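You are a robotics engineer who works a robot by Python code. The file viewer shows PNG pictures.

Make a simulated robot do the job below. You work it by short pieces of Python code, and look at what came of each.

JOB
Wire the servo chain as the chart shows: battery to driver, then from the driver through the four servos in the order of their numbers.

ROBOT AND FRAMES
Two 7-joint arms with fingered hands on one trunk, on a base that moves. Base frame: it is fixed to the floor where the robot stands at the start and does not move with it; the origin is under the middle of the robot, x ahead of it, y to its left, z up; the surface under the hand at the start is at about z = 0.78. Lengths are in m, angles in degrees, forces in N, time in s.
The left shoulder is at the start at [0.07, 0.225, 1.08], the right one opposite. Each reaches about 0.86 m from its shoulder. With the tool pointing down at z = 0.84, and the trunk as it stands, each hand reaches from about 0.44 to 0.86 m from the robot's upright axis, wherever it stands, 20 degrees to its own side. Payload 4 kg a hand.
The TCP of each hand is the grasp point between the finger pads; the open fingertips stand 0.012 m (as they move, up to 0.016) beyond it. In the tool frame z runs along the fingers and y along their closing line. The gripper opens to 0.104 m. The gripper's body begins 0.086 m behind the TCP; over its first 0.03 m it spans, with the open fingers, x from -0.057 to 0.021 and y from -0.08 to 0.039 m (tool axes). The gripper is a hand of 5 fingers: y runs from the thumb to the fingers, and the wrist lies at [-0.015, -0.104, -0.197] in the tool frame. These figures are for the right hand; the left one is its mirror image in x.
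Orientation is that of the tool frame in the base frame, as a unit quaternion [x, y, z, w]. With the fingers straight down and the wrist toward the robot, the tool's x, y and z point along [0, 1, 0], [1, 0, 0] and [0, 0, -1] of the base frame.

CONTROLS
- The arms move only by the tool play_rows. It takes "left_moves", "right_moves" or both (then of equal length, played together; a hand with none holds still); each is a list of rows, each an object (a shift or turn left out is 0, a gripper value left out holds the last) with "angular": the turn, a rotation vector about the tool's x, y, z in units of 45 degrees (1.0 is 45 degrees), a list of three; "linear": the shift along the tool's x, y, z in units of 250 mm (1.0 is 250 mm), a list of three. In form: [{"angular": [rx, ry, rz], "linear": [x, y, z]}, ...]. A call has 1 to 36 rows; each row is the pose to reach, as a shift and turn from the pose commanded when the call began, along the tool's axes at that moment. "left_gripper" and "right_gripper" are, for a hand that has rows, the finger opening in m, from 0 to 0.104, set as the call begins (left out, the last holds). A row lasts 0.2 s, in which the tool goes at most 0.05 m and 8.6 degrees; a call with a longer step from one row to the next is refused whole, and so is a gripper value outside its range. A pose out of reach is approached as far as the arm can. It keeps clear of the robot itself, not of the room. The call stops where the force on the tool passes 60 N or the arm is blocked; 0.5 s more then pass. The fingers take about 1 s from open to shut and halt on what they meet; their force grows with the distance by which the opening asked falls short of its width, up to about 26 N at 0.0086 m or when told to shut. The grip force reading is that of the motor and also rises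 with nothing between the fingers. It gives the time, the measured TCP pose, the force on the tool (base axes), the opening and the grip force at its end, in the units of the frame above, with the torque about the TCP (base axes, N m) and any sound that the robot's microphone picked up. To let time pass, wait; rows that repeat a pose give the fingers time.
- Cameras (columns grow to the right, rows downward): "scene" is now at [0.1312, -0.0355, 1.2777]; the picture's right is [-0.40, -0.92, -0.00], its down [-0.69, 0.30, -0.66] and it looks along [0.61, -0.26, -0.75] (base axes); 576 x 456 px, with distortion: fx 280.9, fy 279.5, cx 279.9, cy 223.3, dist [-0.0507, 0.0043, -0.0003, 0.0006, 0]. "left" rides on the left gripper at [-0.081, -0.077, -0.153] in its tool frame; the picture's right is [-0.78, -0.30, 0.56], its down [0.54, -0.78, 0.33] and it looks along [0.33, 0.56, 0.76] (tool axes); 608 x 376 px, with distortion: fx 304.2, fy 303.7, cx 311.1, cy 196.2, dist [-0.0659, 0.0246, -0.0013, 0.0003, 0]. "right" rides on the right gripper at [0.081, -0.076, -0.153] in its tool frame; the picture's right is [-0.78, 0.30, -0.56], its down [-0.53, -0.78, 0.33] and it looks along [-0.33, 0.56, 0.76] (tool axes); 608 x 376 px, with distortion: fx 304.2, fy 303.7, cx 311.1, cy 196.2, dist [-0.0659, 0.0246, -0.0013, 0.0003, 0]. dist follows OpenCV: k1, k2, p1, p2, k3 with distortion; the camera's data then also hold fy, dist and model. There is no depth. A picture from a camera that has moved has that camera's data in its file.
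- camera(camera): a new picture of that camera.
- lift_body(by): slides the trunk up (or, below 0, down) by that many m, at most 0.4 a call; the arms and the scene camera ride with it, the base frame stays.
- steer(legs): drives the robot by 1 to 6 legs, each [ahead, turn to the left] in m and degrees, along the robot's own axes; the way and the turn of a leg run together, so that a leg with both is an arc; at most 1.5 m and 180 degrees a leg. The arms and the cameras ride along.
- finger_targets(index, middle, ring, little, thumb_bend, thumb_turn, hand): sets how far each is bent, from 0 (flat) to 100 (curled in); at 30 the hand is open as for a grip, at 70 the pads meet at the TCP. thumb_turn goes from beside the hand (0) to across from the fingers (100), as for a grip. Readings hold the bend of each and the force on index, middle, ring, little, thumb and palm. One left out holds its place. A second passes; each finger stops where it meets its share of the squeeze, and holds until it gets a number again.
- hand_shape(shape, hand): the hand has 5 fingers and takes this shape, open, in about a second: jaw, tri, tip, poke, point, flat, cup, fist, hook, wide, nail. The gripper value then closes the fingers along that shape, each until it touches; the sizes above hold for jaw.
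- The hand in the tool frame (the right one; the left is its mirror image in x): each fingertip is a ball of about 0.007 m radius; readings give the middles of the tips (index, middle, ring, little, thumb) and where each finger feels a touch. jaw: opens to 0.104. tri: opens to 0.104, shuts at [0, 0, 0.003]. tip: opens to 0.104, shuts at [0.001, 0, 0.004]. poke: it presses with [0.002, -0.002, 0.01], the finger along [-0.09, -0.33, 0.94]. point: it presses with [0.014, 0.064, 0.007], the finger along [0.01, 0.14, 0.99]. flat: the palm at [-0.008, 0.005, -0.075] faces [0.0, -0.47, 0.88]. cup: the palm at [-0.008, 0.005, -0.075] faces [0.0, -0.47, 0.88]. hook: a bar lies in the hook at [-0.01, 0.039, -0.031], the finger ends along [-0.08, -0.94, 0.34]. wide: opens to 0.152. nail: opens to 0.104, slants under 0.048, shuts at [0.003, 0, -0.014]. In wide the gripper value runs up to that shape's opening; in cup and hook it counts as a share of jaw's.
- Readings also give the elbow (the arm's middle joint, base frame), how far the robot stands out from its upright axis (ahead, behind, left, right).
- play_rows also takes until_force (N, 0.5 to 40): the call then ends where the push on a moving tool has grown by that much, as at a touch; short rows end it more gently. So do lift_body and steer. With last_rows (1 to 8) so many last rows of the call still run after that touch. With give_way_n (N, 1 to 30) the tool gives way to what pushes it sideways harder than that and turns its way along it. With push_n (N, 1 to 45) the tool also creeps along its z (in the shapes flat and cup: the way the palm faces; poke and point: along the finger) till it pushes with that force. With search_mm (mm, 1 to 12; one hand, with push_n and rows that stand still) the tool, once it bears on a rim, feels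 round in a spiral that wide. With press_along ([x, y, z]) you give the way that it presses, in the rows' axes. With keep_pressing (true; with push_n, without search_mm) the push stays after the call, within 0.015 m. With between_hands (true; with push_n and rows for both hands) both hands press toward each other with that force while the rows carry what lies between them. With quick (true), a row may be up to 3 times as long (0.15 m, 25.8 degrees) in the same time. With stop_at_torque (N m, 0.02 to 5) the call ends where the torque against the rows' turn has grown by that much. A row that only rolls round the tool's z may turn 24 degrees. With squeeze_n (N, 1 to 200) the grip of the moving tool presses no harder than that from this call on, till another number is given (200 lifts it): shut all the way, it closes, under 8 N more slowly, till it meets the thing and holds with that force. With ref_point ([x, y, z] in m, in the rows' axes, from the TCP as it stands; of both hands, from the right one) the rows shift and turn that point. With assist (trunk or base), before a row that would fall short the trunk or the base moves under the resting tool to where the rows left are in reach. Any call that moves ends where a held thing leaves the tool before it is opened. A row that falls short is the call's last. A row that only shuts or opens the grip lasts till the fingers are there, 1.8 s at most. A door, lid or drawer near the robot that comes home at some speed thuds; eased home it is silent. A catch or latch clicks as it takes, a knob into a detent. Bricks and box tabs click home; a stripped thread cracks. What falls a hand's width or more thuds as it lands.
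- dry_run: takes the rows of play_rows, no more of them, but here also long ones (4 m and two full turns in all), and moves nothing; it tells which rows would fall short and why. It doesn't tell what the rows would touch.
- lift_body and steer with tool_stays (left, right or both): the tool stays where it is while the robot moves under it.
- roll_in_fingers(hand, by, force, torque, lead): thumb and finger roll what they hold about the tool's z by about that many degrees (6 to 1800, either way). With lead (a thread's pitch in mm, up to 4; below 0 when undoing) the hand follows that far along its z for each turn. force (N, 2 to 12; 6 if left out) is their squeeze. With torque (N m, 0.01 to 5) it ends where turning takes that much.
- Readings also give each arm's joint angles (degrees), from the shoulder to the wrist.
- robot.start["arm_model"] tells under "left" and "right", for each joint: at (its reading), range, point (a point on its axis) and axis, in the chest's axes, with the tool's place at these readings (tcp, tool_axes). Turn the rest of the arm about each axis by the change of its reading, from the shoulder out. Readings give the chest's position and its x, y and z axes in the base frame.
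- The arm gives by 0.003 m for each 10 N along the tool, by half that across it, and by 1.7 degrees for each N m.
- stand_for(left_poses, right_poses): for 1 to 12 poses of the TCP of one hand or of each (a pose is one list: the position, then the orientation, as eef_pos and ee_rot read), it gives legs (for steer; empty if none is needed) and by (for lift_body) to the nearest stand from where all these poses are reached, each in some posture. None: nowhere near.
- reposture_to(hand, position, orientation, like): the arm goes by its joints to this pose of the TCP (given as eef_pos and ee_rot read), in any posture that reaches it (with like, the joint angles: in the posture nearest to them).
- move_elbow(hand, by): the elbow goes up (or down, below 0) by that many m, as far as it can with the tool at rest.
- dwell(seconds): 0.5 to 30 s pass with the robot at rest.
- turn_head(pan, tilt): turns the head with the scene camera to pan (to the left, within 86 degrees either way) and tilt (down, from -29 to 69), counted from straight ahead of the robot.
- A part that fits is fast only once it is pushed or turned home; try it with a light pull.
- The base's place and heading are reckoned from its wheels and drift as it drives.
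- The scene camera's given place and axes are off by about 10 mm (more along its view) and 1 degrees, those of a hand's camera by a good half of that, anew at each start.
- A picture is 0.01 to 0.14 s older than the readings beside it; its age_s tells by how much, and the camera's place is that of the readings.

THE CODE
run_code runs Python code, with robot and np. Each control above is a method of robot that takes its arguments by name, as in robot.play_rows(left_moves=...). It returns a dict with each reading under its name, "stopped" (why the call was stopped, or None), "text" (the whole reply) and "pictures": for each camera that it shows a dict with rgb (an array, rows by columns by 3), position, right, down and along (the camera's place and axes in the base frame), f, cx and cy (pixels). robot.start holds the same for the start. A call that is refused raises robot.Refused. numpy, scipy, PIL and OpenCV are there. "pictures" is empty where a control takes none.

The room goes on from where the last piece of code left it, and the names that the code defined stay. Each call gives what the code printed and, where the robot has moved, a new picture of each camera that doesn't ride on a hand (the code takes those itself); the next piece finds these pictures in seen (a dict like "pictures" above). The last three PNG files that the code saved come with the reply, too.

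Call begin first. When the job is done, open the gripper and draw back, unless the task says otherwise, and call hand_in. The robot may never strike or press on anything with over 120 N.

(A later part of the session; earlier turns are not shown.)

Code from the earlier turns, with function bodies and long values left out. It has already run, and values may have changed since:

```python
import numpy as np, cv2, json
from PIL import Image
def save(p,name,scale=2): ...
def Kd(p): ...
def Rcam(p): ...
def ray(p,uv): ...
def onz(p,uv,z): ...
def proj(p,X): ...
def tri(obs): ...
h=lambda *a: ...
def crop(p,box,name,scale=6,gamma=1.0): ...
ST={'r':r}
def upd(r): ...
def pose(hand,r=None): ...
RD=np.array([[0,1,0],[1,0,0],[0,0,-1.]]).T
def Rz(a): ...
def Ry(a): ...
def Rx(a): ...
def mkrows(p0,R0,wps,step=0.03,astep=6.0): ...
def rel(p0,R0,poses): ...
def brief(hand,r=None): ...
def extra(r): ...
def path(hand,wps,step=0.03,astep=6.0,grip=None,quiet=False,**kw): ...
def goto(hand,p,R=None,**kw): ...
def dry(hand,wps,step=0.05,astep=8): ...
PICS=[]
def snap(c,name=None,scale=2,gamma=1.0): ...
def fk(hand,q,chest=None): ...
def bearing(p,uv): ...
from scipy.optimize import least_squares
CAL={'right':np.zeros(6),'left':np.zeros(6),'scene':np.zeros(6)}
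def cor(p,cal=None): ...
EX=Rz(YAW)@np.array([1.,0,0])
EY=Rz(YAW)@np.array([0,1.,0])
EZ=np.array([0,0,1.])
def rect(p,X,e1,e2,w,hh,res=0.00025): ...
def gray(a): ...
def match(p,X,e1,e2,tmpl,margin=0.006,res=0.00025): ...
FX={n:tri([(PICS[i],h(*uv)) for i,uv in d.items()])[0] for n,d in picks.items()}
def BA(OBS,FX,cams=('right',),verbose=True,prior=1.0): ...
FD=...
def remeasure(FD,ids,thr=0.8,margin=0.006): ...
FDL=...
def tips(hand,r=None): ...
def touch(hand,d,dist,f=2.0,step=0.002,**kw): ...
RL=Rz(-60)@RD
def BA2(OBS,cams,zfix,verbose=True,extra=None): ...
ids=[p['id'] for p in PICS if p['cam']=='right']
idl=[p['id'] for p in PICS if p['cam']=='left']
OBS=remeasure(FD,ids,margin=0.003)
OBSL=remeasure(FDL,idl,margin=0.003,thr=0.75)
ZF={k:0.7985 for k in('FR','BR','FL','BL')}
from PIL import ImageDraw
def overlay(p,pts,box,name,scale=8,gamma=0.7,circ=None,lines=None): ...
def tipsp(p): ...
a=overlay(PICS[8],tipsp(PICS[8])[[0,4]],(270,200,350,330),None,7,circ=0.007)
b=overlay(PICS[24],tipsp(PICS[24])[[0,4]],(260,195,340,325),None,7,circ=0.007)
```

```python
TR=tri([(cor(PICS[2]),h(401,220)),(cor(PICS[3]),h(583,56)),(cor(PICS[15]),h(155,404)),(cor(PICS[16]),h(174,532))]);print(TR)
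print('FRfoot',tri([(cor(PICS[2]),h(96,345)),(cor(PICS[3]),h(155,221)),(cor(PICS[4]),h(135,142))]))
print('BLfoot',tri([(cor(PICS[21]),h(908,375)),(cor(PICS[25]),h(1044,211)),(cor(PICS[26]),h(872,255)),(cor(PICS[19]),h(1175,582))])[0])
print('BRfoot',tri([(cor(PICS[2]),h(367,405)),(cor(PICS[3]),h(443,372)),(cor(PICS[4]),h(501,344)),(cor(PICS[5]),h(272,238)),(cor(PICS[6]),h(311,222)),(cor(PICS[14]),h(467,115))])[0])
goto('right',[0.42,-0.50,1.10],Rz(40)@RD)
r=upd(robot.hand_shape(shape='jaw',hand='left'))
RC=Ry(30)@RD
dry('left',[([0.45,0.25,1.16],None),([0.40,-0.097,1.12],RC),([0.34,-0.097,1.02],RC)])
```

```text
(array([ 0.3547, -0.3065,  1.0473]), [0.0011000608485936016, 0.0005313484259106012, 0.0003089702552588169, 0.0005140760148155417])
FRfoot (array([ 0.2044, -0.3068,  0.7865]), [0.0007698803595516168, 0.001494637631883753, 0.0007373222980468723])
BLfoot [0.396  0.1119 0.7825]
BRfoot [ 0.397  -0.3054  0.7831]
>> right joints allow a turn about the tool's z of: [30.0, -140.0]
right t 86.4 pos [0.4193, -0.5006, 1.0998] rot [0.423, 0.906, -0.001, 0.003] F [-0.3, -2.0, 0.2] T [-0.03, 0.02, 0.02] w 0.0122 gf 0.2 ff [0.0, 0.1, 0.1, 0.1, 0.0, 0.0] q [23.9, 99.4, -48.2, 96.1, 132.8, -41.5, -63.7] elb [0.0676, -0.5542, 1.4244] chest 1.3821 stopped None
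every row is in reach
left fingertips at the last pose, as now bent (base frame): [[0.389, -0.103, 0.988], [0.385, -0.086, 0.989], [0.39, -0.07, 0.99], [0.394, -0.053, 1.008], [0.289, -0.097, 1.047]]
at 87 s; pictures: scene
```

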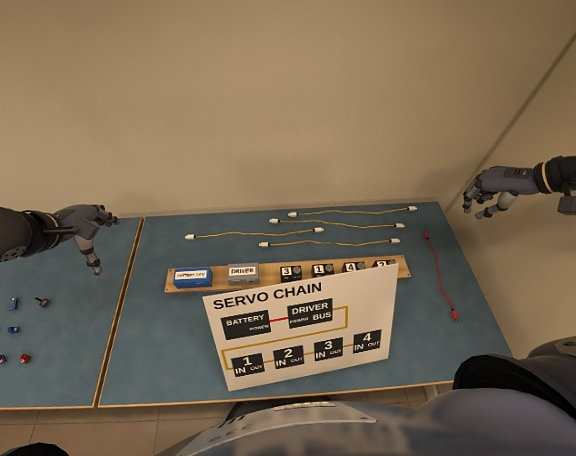

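```python
GC=np.array([0.3414,-0.099,1.0203]); dC=np.array([-0.5,0,-0.866])
path('left',[([0.45,0.25,1.16],None),(GC-0.10*dC,RC)],grip=0.05)
goto('left',GC-0.055*dC,RC)
snap('left','a.png')
```

```text
>> left joints allow a turn about the tool's z of: [170.0, -70.0]
left t 91.1 pos [0.3918, -0.0992, 1.1045] rot [0.683, 0.684, -0.182, -0.181] F [0.4, 0.3, 0.6] T [-0.03, -0.01, 0.02] w 0.0499 gf 0.0 ff [0.0, 0.0, 0.0, 0.0, 0.0, 0.0] q [72.8, 3.1, -81.8, 96.9, 66.3, -99.0, 90.3] elb [0.3847, 0.225, 1.2842] chest 1.3804 stopped None
>> left joints allow a turn about the tool's z of: [180.0, -80.0]
left t 92.0 pos [0.3676, -0.0988, 1.0706] rot [0.684, 0.681, -0.184, -0.185] F [1.0, 0.2, 0.0] T [0.01, 0.02, -0.04] w 0.0499 gf 0.0 ff [0.1, 0.0, 0.1, 0.1, 0.1, 0.1] q [68.9, 3.6, -85.0, 99.5, 62.9, -97.2, 92.7] elb [0.3807, 0.228, 1.2651] chest 1.3799 stopped None
at 92 s; pictures: scene, a.png
```

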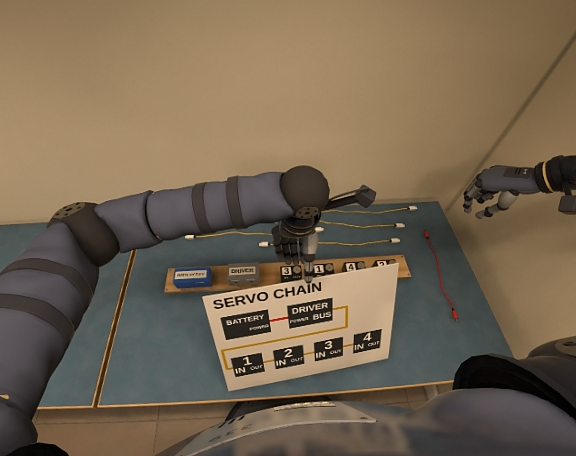

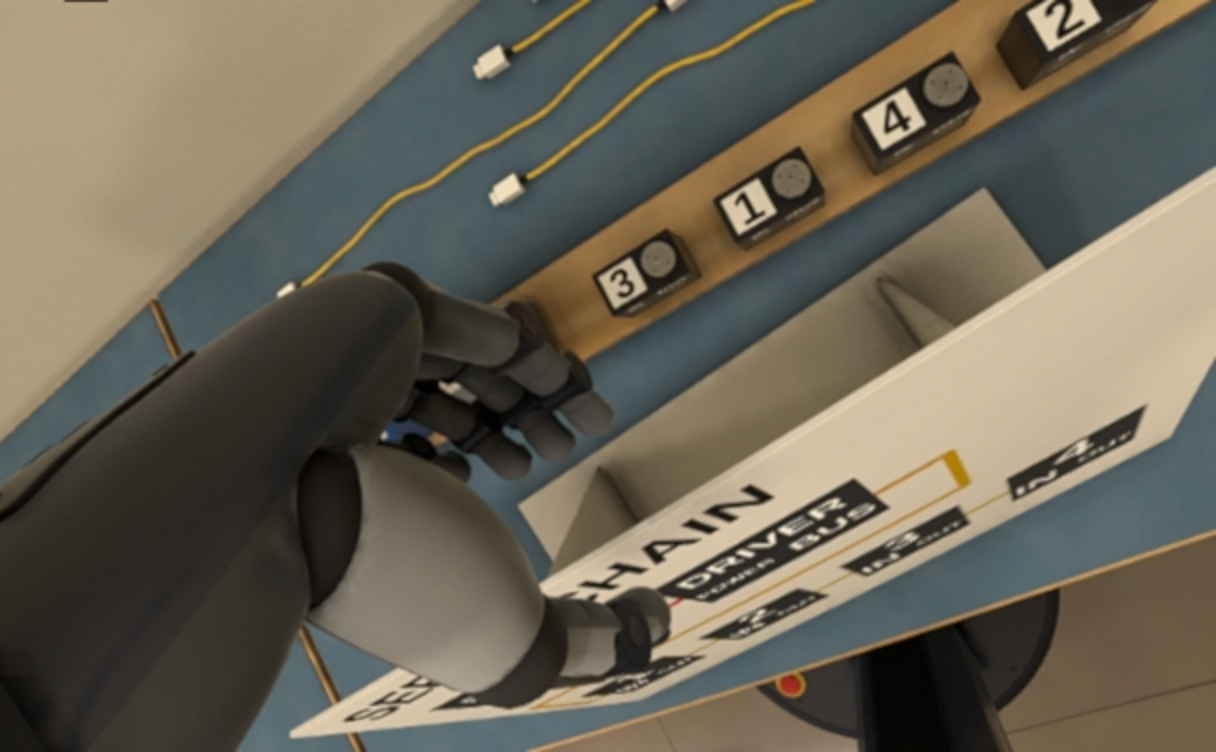

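```python
def hold(hand,n=2,**kw):
    r=upd(robot.play_rows(**{hand+'_moves':[{'linear':[0,0,0],'angular':[0,0,0]}]*n},**kw)); extra(r); return r
def grip(hand,w,n=2,**kw):
    r=hold(hand,n,**{hand+'_gripper':w},**kw); brief(hand); return r
goto('left',GC,RC,step=0.005,until_force=2.5)
if not ST['r']['stopped']:
    r=upd(robot.dwell(seconds=1)); print(r['left_ft_force'],r['left_torque'])
    grip('left',0.0,n=6,squeeze_n=10)
    r=upd(robot.dwell(seconds=1)); brief('left'); print(r['left_fingertips'])
snap('left','a.png')
```

```text
>> left joints allow a turn about the tool's z of: [180.0, -80.0]
left t 94.9 pos [0.3438, -0.0984, 1.0192] rot [0.682, 0.685, -0.182, -0.182] F [-0.3, -0.2, 0.7] T [0.04, 0.06, -0.01] w 0.0499 gf 0.0 ff [0.0, 0.0, 0.1, 0.1, 0.1, 0.0] q [64.2, 3.6, -90.6, 100.4, 57.2, -93.3, 96.2] elb [0.3695, 0.2271, 1.2389] chest 1.3814 stopped None
[0.1, 0.6, -0.3] [0.0, 0.01, 0.0]
>> left joints allow a turn about the tool's z of: [180.0, -80.0]
left t 99.0 pos [0.3435, -0.0985, 1.0192] rot [0.683, 0.683, -0.183, -0.182] F [-0.8, 0.5, -0.5] T [-0.04, 0.01, -0.1] w 0.0 gf 10.6 ff [4.8, 1.3, 2.2, 1.7, 9.4, 0.0] q [64.2, 3.6, -90.6, 100.5, 57.2, -93.1, 96.1] elb [0.3693, 0.2275, 1.2364] chest 1.3814 stopped None
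left t 100.0 pos [0.3435, -0.0985, 1.0192] rot [0.683, 0.683, -0.182, -0.183] F [-1.0, 0.5, -0.5] T [-0.07, 0.06, -0.09] w 0.0 gf 9.8 ff [4.8, 1.3, 2.1, 1.7, 9.3, 0.0] q [64.2, 3.6, -90.6, 100.5, 57.2, -93.2, 96.1] elb [0.3693, 0.2275, 1.2364] chest 1.3814 stopped None
[[-0.0064, 0.003, 0.0039], [0.0114, 0.0037, 0.003], [0.027, 0.0026, 0.0004], [0.0432, 0.0024, -0.0125], [0.0004, -0.0101, 0.0036]]
at 100 s; pictures: scene, a.png
```

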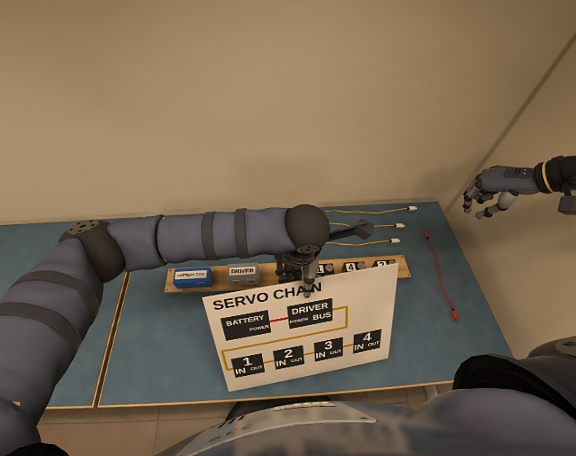

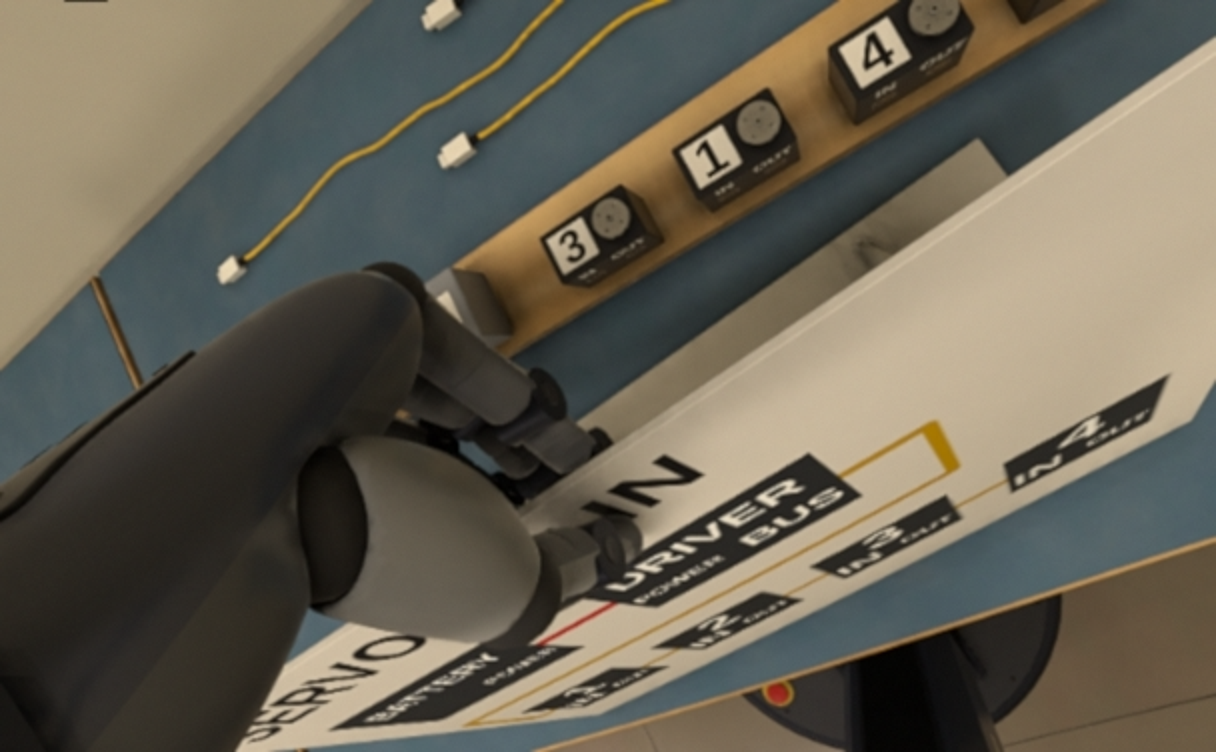

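```python
pa=snap('right'); sa=snap('scene')
for k in range(3):
    p,R=pose('left')
    r=goto('left',p+[0,0,0.002],R,step=0.001,until_force=4,quiet=True)
    st=r['stopped']
    r=upd(robot.dwell(seconds=1)); brief('left'); print(r['left_fingertips'][0],r['left_fingertips'][4])
    if st or abs(r['left_ft_force'][2])>5: break
snap('left','a.png'); pb=snap('right','b.png')
```

```text
>> left joints allow a turn about the tool's z of: [180.0, -80.0]
left t 101.8 pos [0.3429, -0.1, 1.0214] rot [0.683, 0.683, -0.182, -0.182] F [-0.4, 0.2, -0.9] T [-0.11, -0.01, -0.08] w 0.0 gf 9.9 ff [5.8, 1.0, 2.8, 0.8, 9.6, 0.0] q [64.3, 3.6, -90.5, 100.8, 57.2, -93.4, 96.4] elb [0.3693, 0.2275, 1.2364] chest 1.3814 stopped None
[-0.0055, 0.0032, 0.0037] [0.0004, -0.0101, 0.0036]
>> left joints allow a turn about the tool's z of: [180.0, -80.0]
left t 103.7 pos [0.3432, -0.1009, 1.022] rot [0.683, 0.684, -0.183, -0.181] F [0.3, -0.3, -2.0] T [-0.07, -0.01, -0.05] w 0.0 gf 9.7 ff [5.7, 1.4, 2.8, 0.7, 9.6, 0.0] q [64.4, 3.6, -90.3, 100.9, 57.4, -93.6, 96.5] elb [0.3689, 0.227, 1.239] chest 1.3814 stopped None
[-0.0055, 0.0032, 0.0037] [0.0001, -0.0108, 0.003]
>> left joints allow a turn about the tool's z of: [180.0, -80.0]
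left t 105.5 pos [0.3423, -0.1005, 1.0252] rot [0.683, 0.684, -0.183, -0.181] F [-0.2, 0.1, -1.7] T [-0.1, -0.04, -0.07] w 0.0 gf 10.1 ff [5.8, 1.3, 3.1, 0.3, 9.6, 0.1] q [64.5, 3.6, -90.2, 101.0, 57.5, -93.8, 96.5] elb [0.3697, 0.2284, 1.2413] chest 1.3814 stopped None
[-0.0055, 0.0032, 0.0037] [0.0001, -0.0108, 0.003]
at 106 s; pictures: scene, a.png, b.png
```

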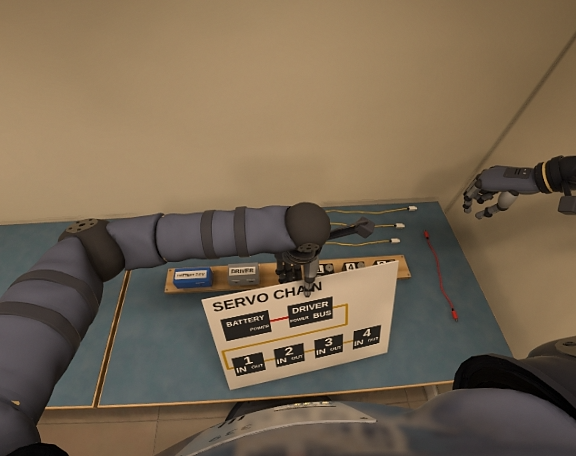

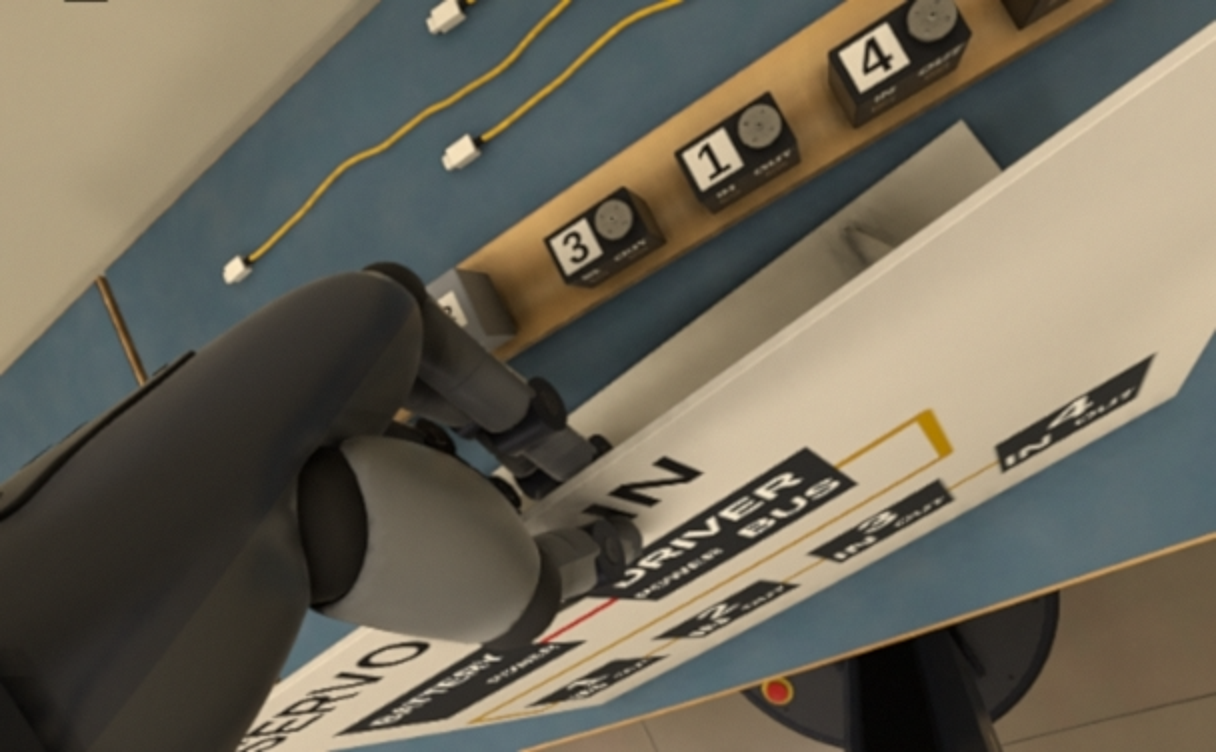

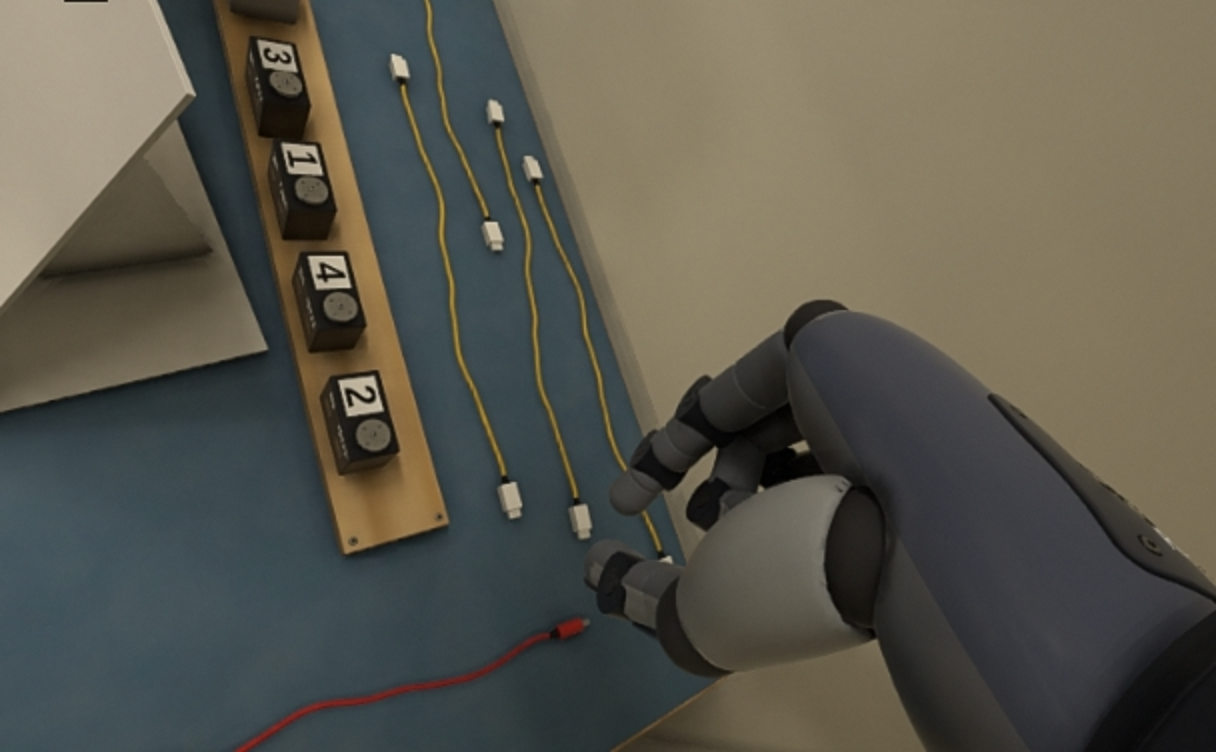

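```python
goto('left',[0.3425,-0.099,1.020],RC,step=0.001,quiet=True)
grip('left',0.0,n=4,squeeze_n=24)
goto('left',[0.338,-0.099,1.05],RC,step=0.004)
r=upd(robot.dwell(seconds=1)); brief('left')
snap('right','b.png')
dry('left',[([0.338,-0.099,1.13],RC),([0.42,0.15,1.13],RC),([0.48,0.44,1.13],Rz(84)@RC),([0.50,0.49,1.13],None),([0.50,0.49,1.02],None)])
```

```text
>> left joints allow a turn about the tool's z of: [180.0, -80.0]
>> left joints allow a turn about the tool's z of: [180.0, -80.0]
left t 108.0 pos [0.343, -0.0969, 1.0201] rot [0.683, 0.683, -0.183, -0.182] F [0.0, 0.2, -1.1] T [-0.07, 0.0, -0.05] w 0.0 gf 23.8 ff [13.4, 5.1, 3.3, 0.6, 21.5, 0.1] q [64.1, 4.0, -90.5, 101.0, 57.1, -93.3, 96.2] elb [0.3661, 0.2291, 1.2365] chest 1.3814 stopped None
>> left joints allow a turn about the tool's z of: [190.0, -80.0]
left t 110.0 pos [0.3386, -0.1, 1.0492] rot [0.682, 0.684, -0.181, -0.186] F [-1.2, 0.3, -3.1] T [-0.03, -0.08, 0.0] w 0.0 gf 24.1 ff [14.6, 6.1, 1.7, 0.1, 21.5, 0.1] q [66.2, 3.0, -87.8, 103.1, 60.1, -97.4, 97.6] elb [0.3723, 0.2212, 1.2491] chest 1.3814 stopped None
left t 111.0 pos [0.3387, -0.1004, 1.0495] rot [0.682, 0.684, -0.181, -0.186] F [-0.1, 0.3, -1.9] T [0.0, -0.08, -0.02] w 0.0 gf 23.6 ff [14.5, 6.3, 1.8, 0.0, 21.5, 0.0] q [66.2, 3.0, -87.8, 103.0, 60.1, -97.4, 97.5] elb [0.3723, 0.2212, 1.2491] chest 1.3814 stopped None
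every row is in reach
left fingertips at the last pose, as now bent (base frame): [[0.506, 0.49, 1.014], [0.488, 0.492, 1.016], [0.473, 0.495, 1.019], [0.459, 0.502, 1.03], [0.499, 0.481, 1.021]]
at 111 s; pictures: scene, b.png
```

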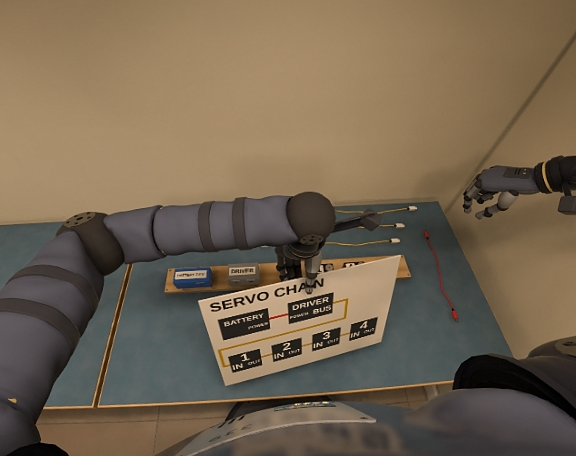

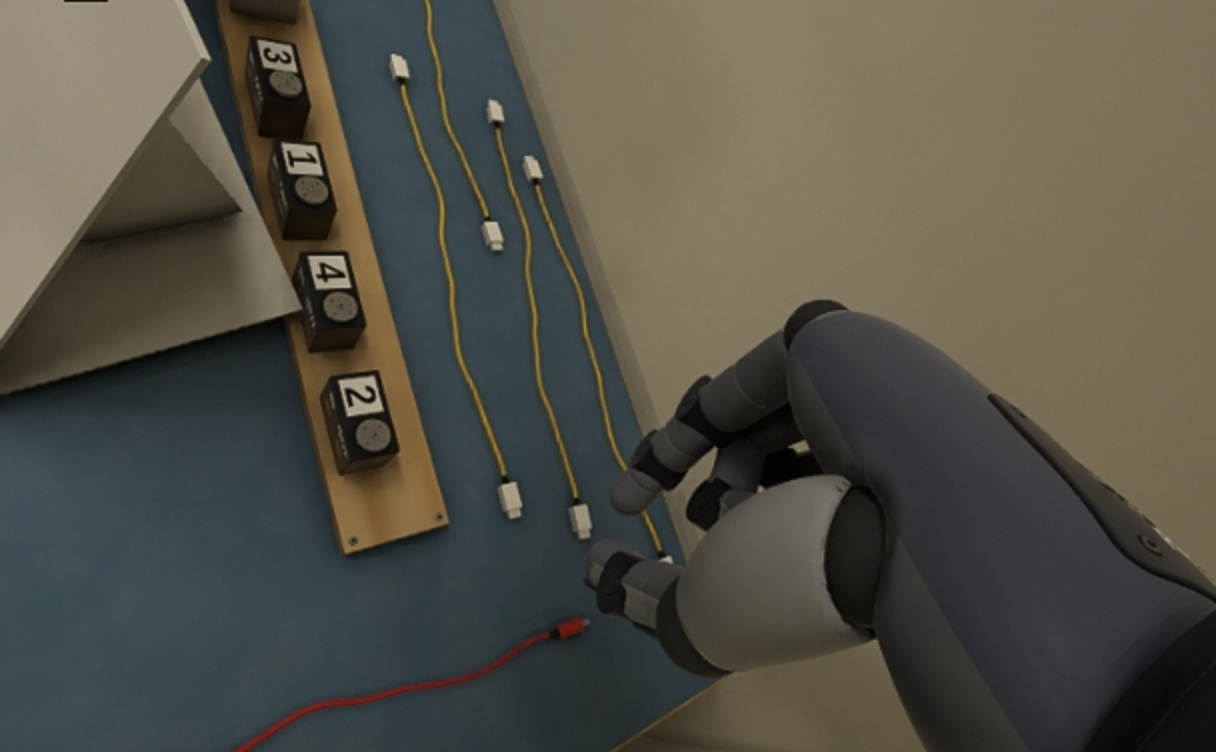

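```python
path('left',[([0.338,-0.099,1.13],RC),([0.42,0.15,1.13],RC),([0.48,0.44,1.13],Rz(84)@RC),([0.50,0.485,1.13],None)],step=0.015,astep=3.5)
r=upd(robot.turn_head(pan=35,tilt=55)); snap('scene','a.png'); snap('left','b.png')
```

```text
>> left joints allow a turn about the tool's z of: [220.0, -120.0]
>> left joints allow a turn about the tool's z of: [160.0, -70.0]
left t 122.3 pos [0.5007, 0.4858, 1.1287] rot [0.053, 0.964, -0.261, -0.016] F [-0.1, -0.8, -0.7] T [0.01, -0.02, 0.01] w 0.0 gf 23.6 ff [0.0, 0.0, 0.0, 0.0, 0.0, 0.1] q [75.5, 73.7, -76.5, 85.3, 79.3, -90.0, 94.8] elb [0.1795, 0.5341, 1.3563] chest 1.3804 stopped None
at 124 s; pictures: scene, a.png, b.png
```

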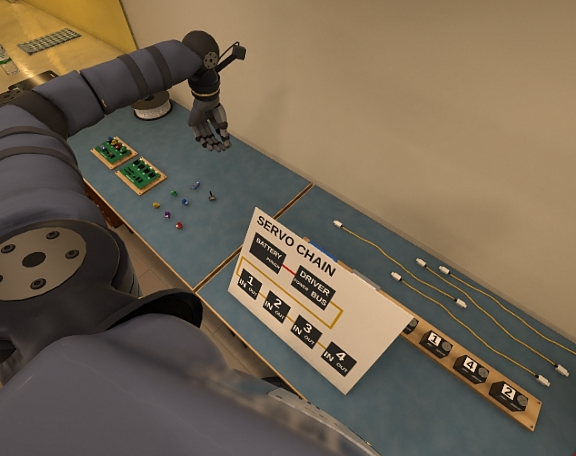

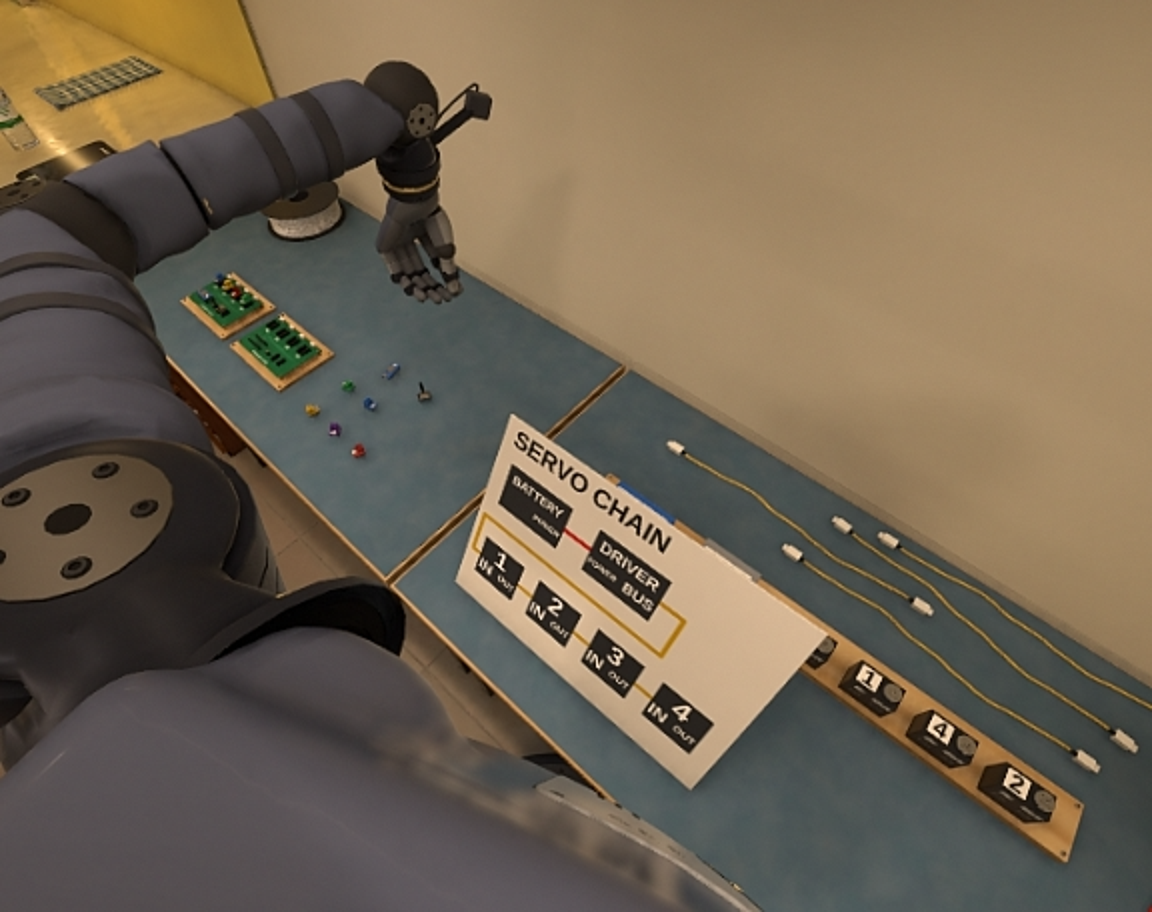

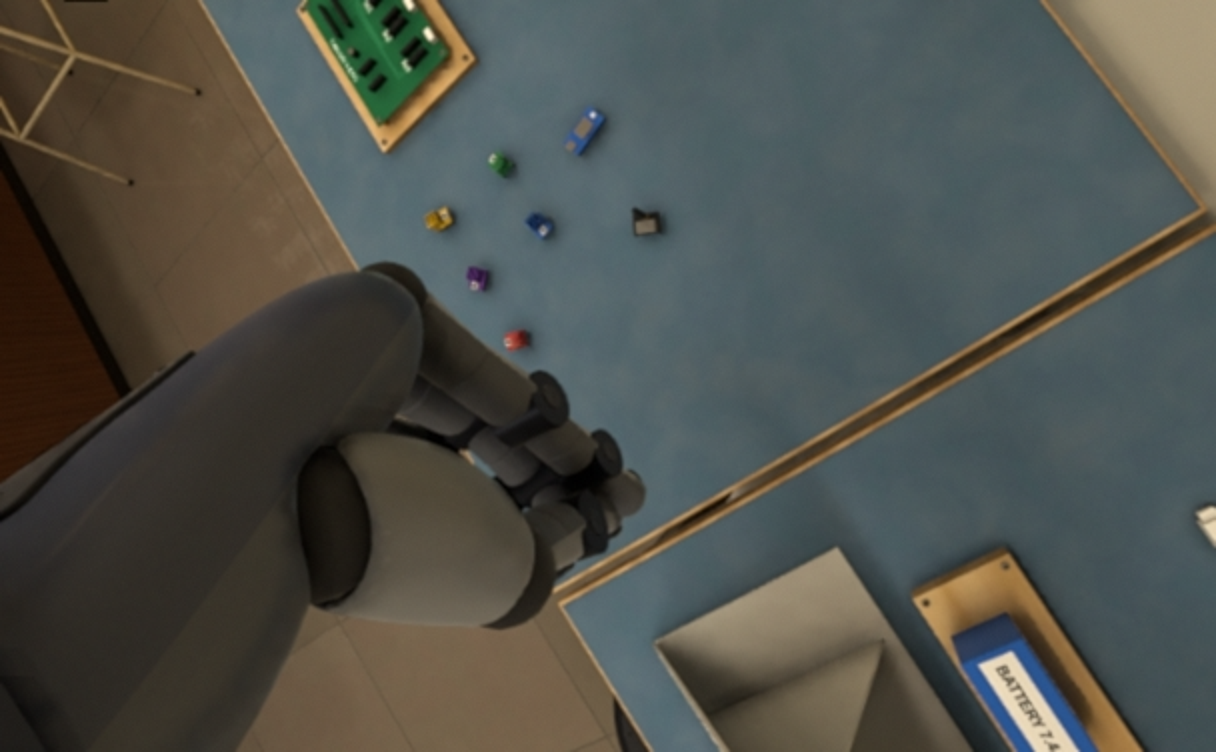

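```python
print(ST['r']['left_fingertips'],ST['r']['left_bend'])
pl=PICS[-1]; ps=PICS[-2]
print('backleft foot',onz(cor(pl),h(837,547),0.784),'frontleft foot',onz(cor(pl),h(655,643),0.786))
for n,uv,z in [('TL',(513,414),1.03),('TR',(829,631),1.03),('BL',(455,580),0.777),('BR',(692,789),0.777)]: print(n,onz(ps,h(*uv),z))
def uv_(X): X=np.array(X); return np.array([X@EX,X@EY,X[2]])
def W(u,v,z): return u*EX+v*EY+z*EZ
for n,uv in dict(red=(516,340),black=(646,223),purple=(478,279),tabcorner=(560,602),tabcorner2=(1200,208),boardFL=(913,595),boardBL=(1005,548)).items(): print(n,uv_(onz(cor(pl),h(*uv),0.798 if 'board' in n else 0.785)))
path('left',[([0.48,0.40,1.16],Rz(40)@RC),([0.45,0.15,1.16],RC)],grip=0.05)
r=upd(robot.turn_head(pan=10,tilt=55)); snap('left','a.png')
```

```text
[[-0.0073, 0.0019, 0.0038], [0.0124, 0.0023, 0.0024], [0.0272, 0.0003, -0.0021], [0.042, 0.0038, -0.0135], [0.002, -0.0008, -0.0001]] [71.0, 72.0, 72.0, 71.0, 73.0, 100.0]
backleft foot [0.4725 0.3424 0.784 ] frontleft foot [0.2835 0.3602 0.786 ]
TL [0.4333 0.3381 1.03  ]
TR [ 0.396  -0.0745  1.03  ]
BL [0.2837 0.3531 0.777 ]
BR [ 0.243 -0.062  0.777]
red [0.2881 0.6957 0.785 ]
black [0.4502 0.7058 0.785 ]
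purple [0.2883 0.766  0.785 ]
tabcorner [0.1778 0.464  0.785 ]
tabcorner2 [0.7648 0.4779 0.785 ]
boardFL [0.4648 0.3355 0.798 ]
boardBL [0.5404 0.3377 0.798 ]
>> left joints allow a turn about the tool's z of: [160.0, -130.0]
left t 127.7 pos [0.4502, 0.151, 1.1614] rot [0.682, 0.684, -0.182, -0.184] F [-0.3, -0.3, 0.5] T [-0.01, 0.0, 0.03] w 0.0484 gf 0.2 ff [0.0, 0.0, 0.0, 0.0, 0.0, 0.1] q [80.5, 43.8, -77.5, 111.7, 79.2, -95.4, 66.2] elb [0.3206, 0.4363, 1.3394] chest 1.3798 stopped None
at 129 s; pictures: scene, a.png
```

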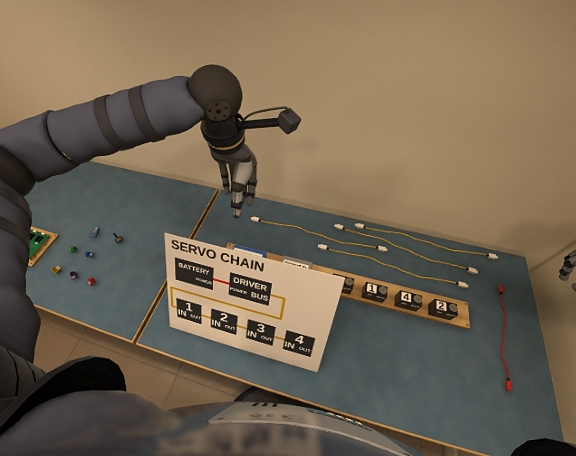

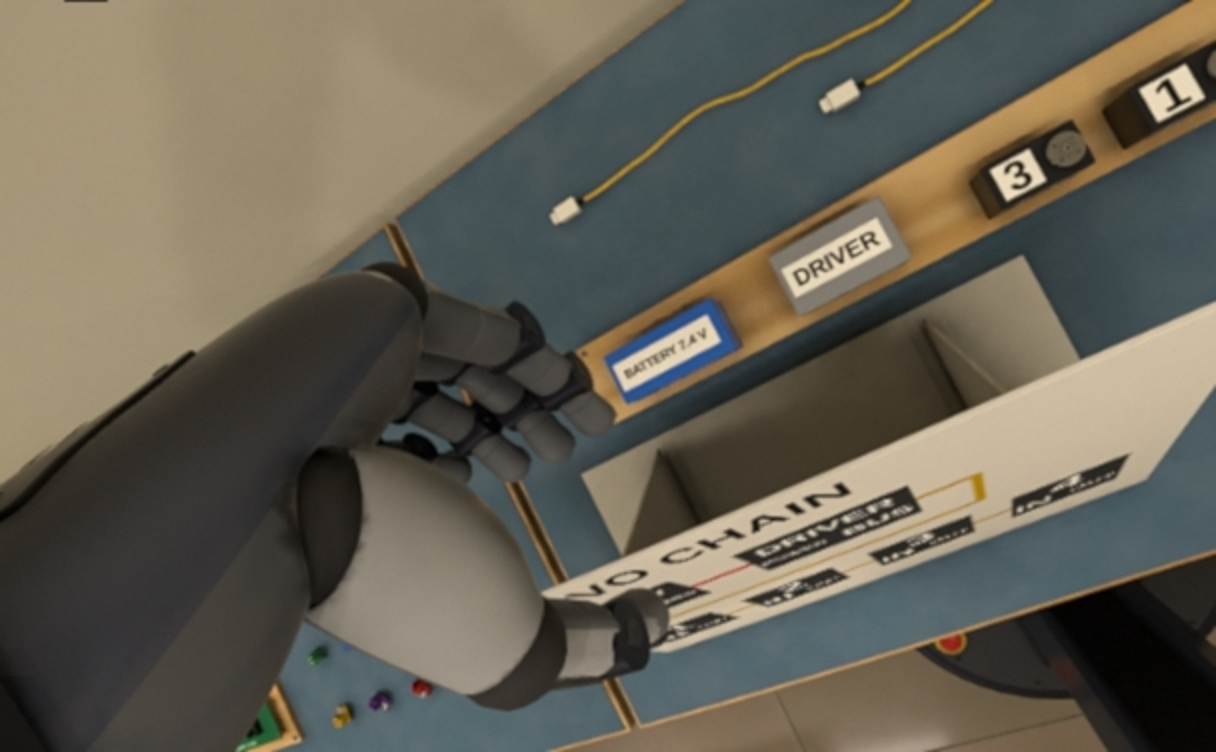

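```python
pl=cor(PICS[-1])
BLf=onz(pl,h(581,473),0.784); BRf=onz(pl,h(1022,256),0.784); print(BLf,BRf,np.linalg.norm(BLf-BRf))
dl=(BLf-BRf)/np.linalg.norm(BLf-BRf); cyaw=np.degrees(np.arctan2(-dl[0],dl[1])); print(cyaw)
mid=(BLf+BRf)/2; nn=Rz(cyaw)@np.array([1.,0,0])
def cardgrip(mid,cyaw,depth=0.045):
    Q=Rz(cyaw); top=mid+Q@np.array([0.3547-0.3965,0,0]); top[2]=1.0473
    return top+Q@(depth*dC+0.0005*np.array([0.866,0,-0.5])), Q@RC, Q@dC
G,RG,dG=cardgrip(mid,cyaw); print(G,uv_(G))
G=G-0.004*dl
goto('left',G-0.09*dG,RG,quiet=True)
goto('left',G,RG,step=0.006,until_force=2.5)
snap('left','a.png')
if not ST['r']['stopped']:
    grip('left',0.0,n=6,squeeze_n=12); print(ST['r']['left_fingertips'])
    snap('left','b.png')
```

```text
[0.4705 0.3438 0.784 ] [ 0.4259 -0.0734  0.784 ] 0.41952800338069723
-6.11229108008539
[0.3847 0.142  1.0081] [0.3671 0.1827 1.0081]
>> left joints allow a turn about the tool's z of: [200.0, -140.0]
>> left joints allow a turn about the tool's z of: [210.0, -120.0]
left t 134.1 pos [0.3848, 0.1372, 1.011] rot [0.717, 0.647, -0.174, -0.192] F [-0.7, -0.4, -0.4] T [0.03, 0.0, 0.01] w 0.0484 gf 0.1 ff [0.1, 0.0, 0.0, 0.0, 0.0, 0.1] q [63.8, 44.9, -88.1, 118.3, 59.2, -81.7, 69.2] elb [0.2922, 0.4442, 1.2697] chest 1.3819 stopped None
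>> left joints allow a turn about the tool's z of: [210.0, -120.0]
left t 137.1 pos [0.3827, 0.137, 1.01] rot [0.719, 0.645, -0.175, -0.192] F [0.3, -0.5, 0.4] T [-0.08, -0.03, -0.09] w 0.0006 gf 11.8 ff [6.0, 1.2, 2.7, 0.9, 9.8, 0.1] q [63.8, 44.9, -88.1, 118.2, 59.2, -81.5, 69.0] elb [0.2935, 0.4441, 1.2734] chest 1.3818 stopped None
[[-0.0049, 0.0048, 0.0033], [0.0109, 0.0055, 0.0027], [0.0287, 0.0047, 0.0008], [0.0431, 0.0053, -0.0121], [0.0004, -0.0085, 0.0031]]
at 137 s; pictures: scene, a.png, b.png
```

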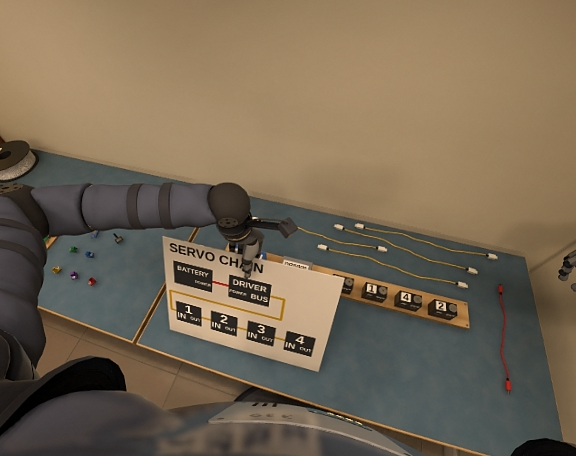

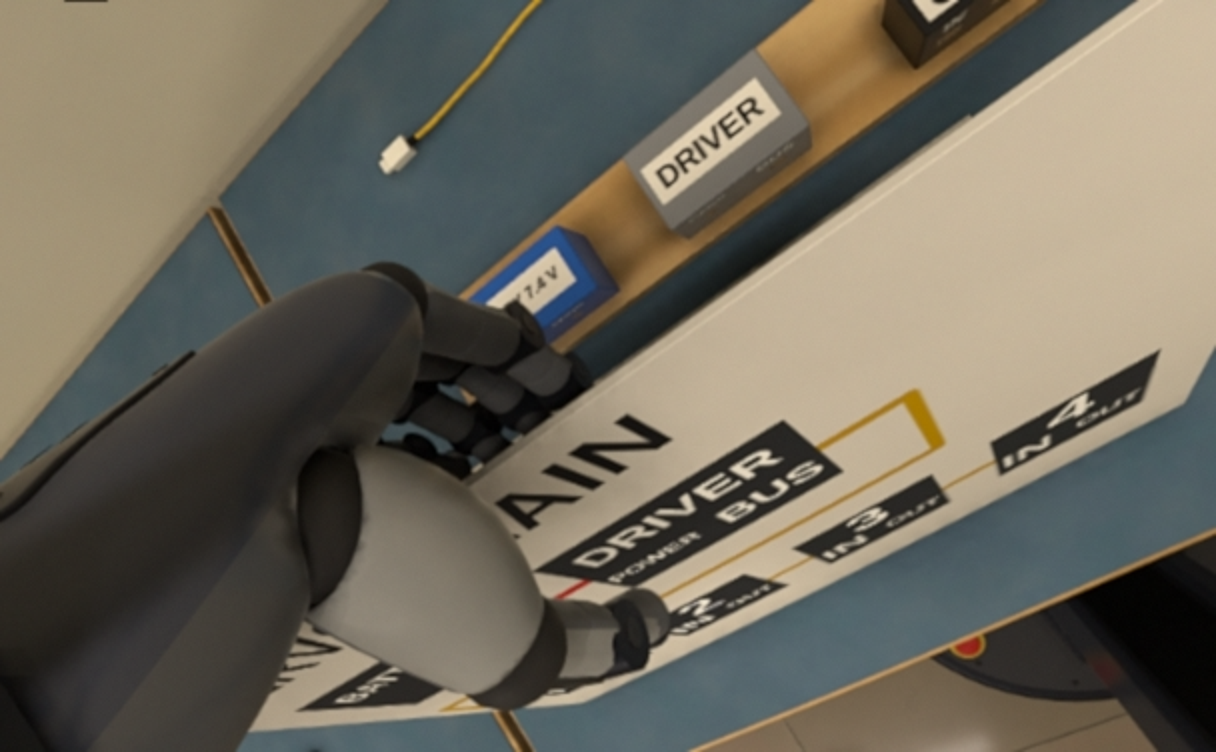

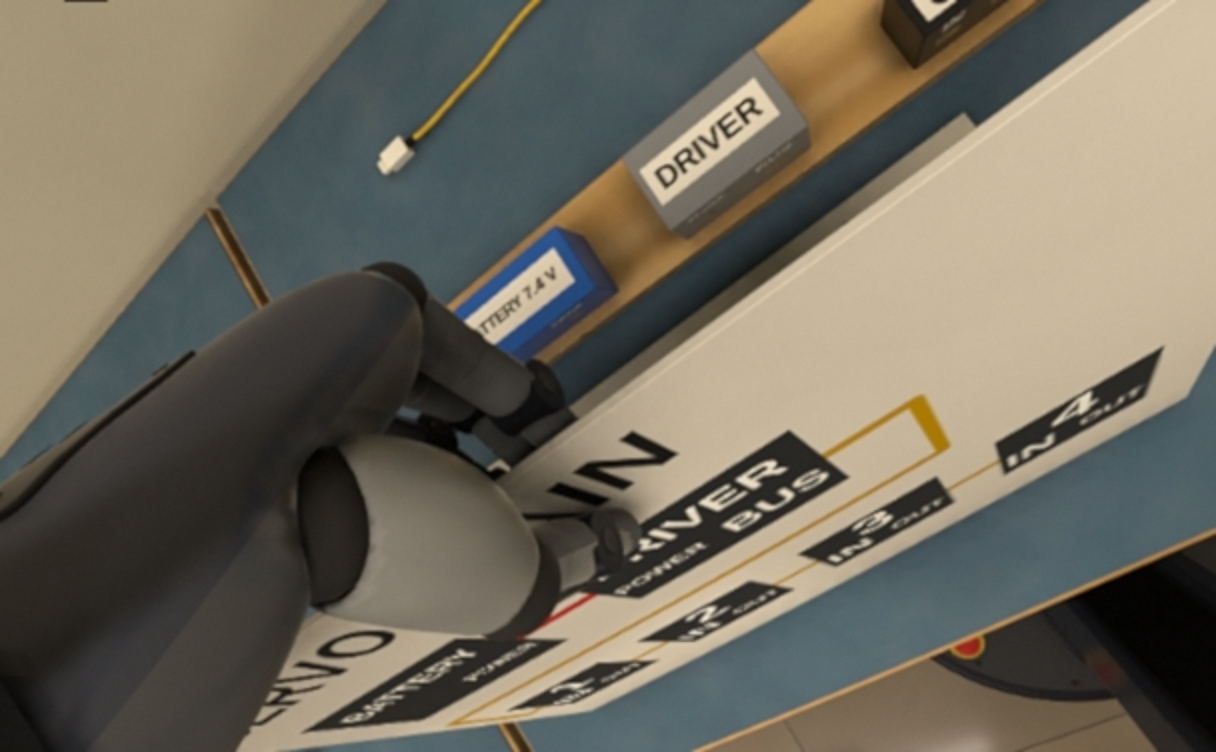

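```python
def track(p0,p1,pts=((325,225),(385,240),(460,215),(530,205),(200,345))):
    a=gray(p0['rgb']).astype(np.uint8);b=gray(p1['rgb']).astype(np.uint8)
    P=np.array(pts,np.float32).reshape(-1,1,2)
    Q,st,er=cv2.calcOpticalFlowPyrLK(a,b,P,None,winSize=(31,31),maxLevel=3)
    return (Q-P).reshape(-1,2).round(1).tolist()
ref=PICS[-1]
p,R=pose('left')
goto('left',p+np.array([0,0,0.012])-0.02*EX,RG,step=0.003)
for k in range(3):
    q=snap('left'); print(track(ref,q)); r=upd(robot.dwell(seconds=2)); print(r['left_ft_force'],r['left_torque'],r['left_finger forces'])
q=snap('left','a.png'); print(track(ref,q)); snap('right','b.png')
```

```text
>> left joints allow a turn about the tool's z of: [220.0, -130.0]
left t 139.0 pos [0.3643, 0.1394, 1.0217] rot [0.718, 0.646, -0.173, -0.191] F [0.0, 0.0, -2.6] T [-0.07, -0.03, 0.01] w 0.0009 gf 12.5 ff [7.3, 1.2, 2.5, 0.0, 10.0, 0.1] q [63.8, 46.6, -87.8, 123.1, 59.1, -83.5, 71.7] elb [0.2899, 0.4537, 1.2738] chest 1.3819 stopped None
[[0.6000000238418579, 2.0999999046325684], [-2.200000047683716, -6.699999809265137], [-8.399999618530273, -14.100000381469727], [-13.600000381469727, -18.200000762939453], [11.100000381469727, -7.599999904632568]]
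[-0.5, -1.0, -2.0] [-0.02, -0.03, 0.02] [6.9, 1.1, 1.9, 0.0, 8.9, 0.1]
[[0.30000001192092896, 2.5], [-2.200000047683716, -6.5], [-8.600000381469727, -14.100000381469727], [-13.800000190734863, -18.200000762939453], [11.699999809265137, -7.800000190734863]]
[-0.2, 0.0, -3.4] [-0.03, -0.03, 0.01] [6.9, 1.7, 1.5, 0.0, 9.0, 0.0]
[[0.4000000059604645, 2.5999999046325684], [-2.0999999046325684, -6.400000095367432], [-8.5, -14.100000381469727], [-13.699999809265137, -18.100000381469727], [11.699999809265137, -7.900000095367432]]
[0.4, -0.3, -2.8] [0.0, -0.04, 0.0] [7.3, 1.6, 0.9, 0.0, 8.8, 0.0]
[[0.4000000059604645, 2.5], [-2.0, -6.5], [-8.5, -14.100000381469727], [-13.5, -18.100000381469727], [11.5, -7.900000095367432]]
at 145 s; pictures: scene, a.png, b.png
```

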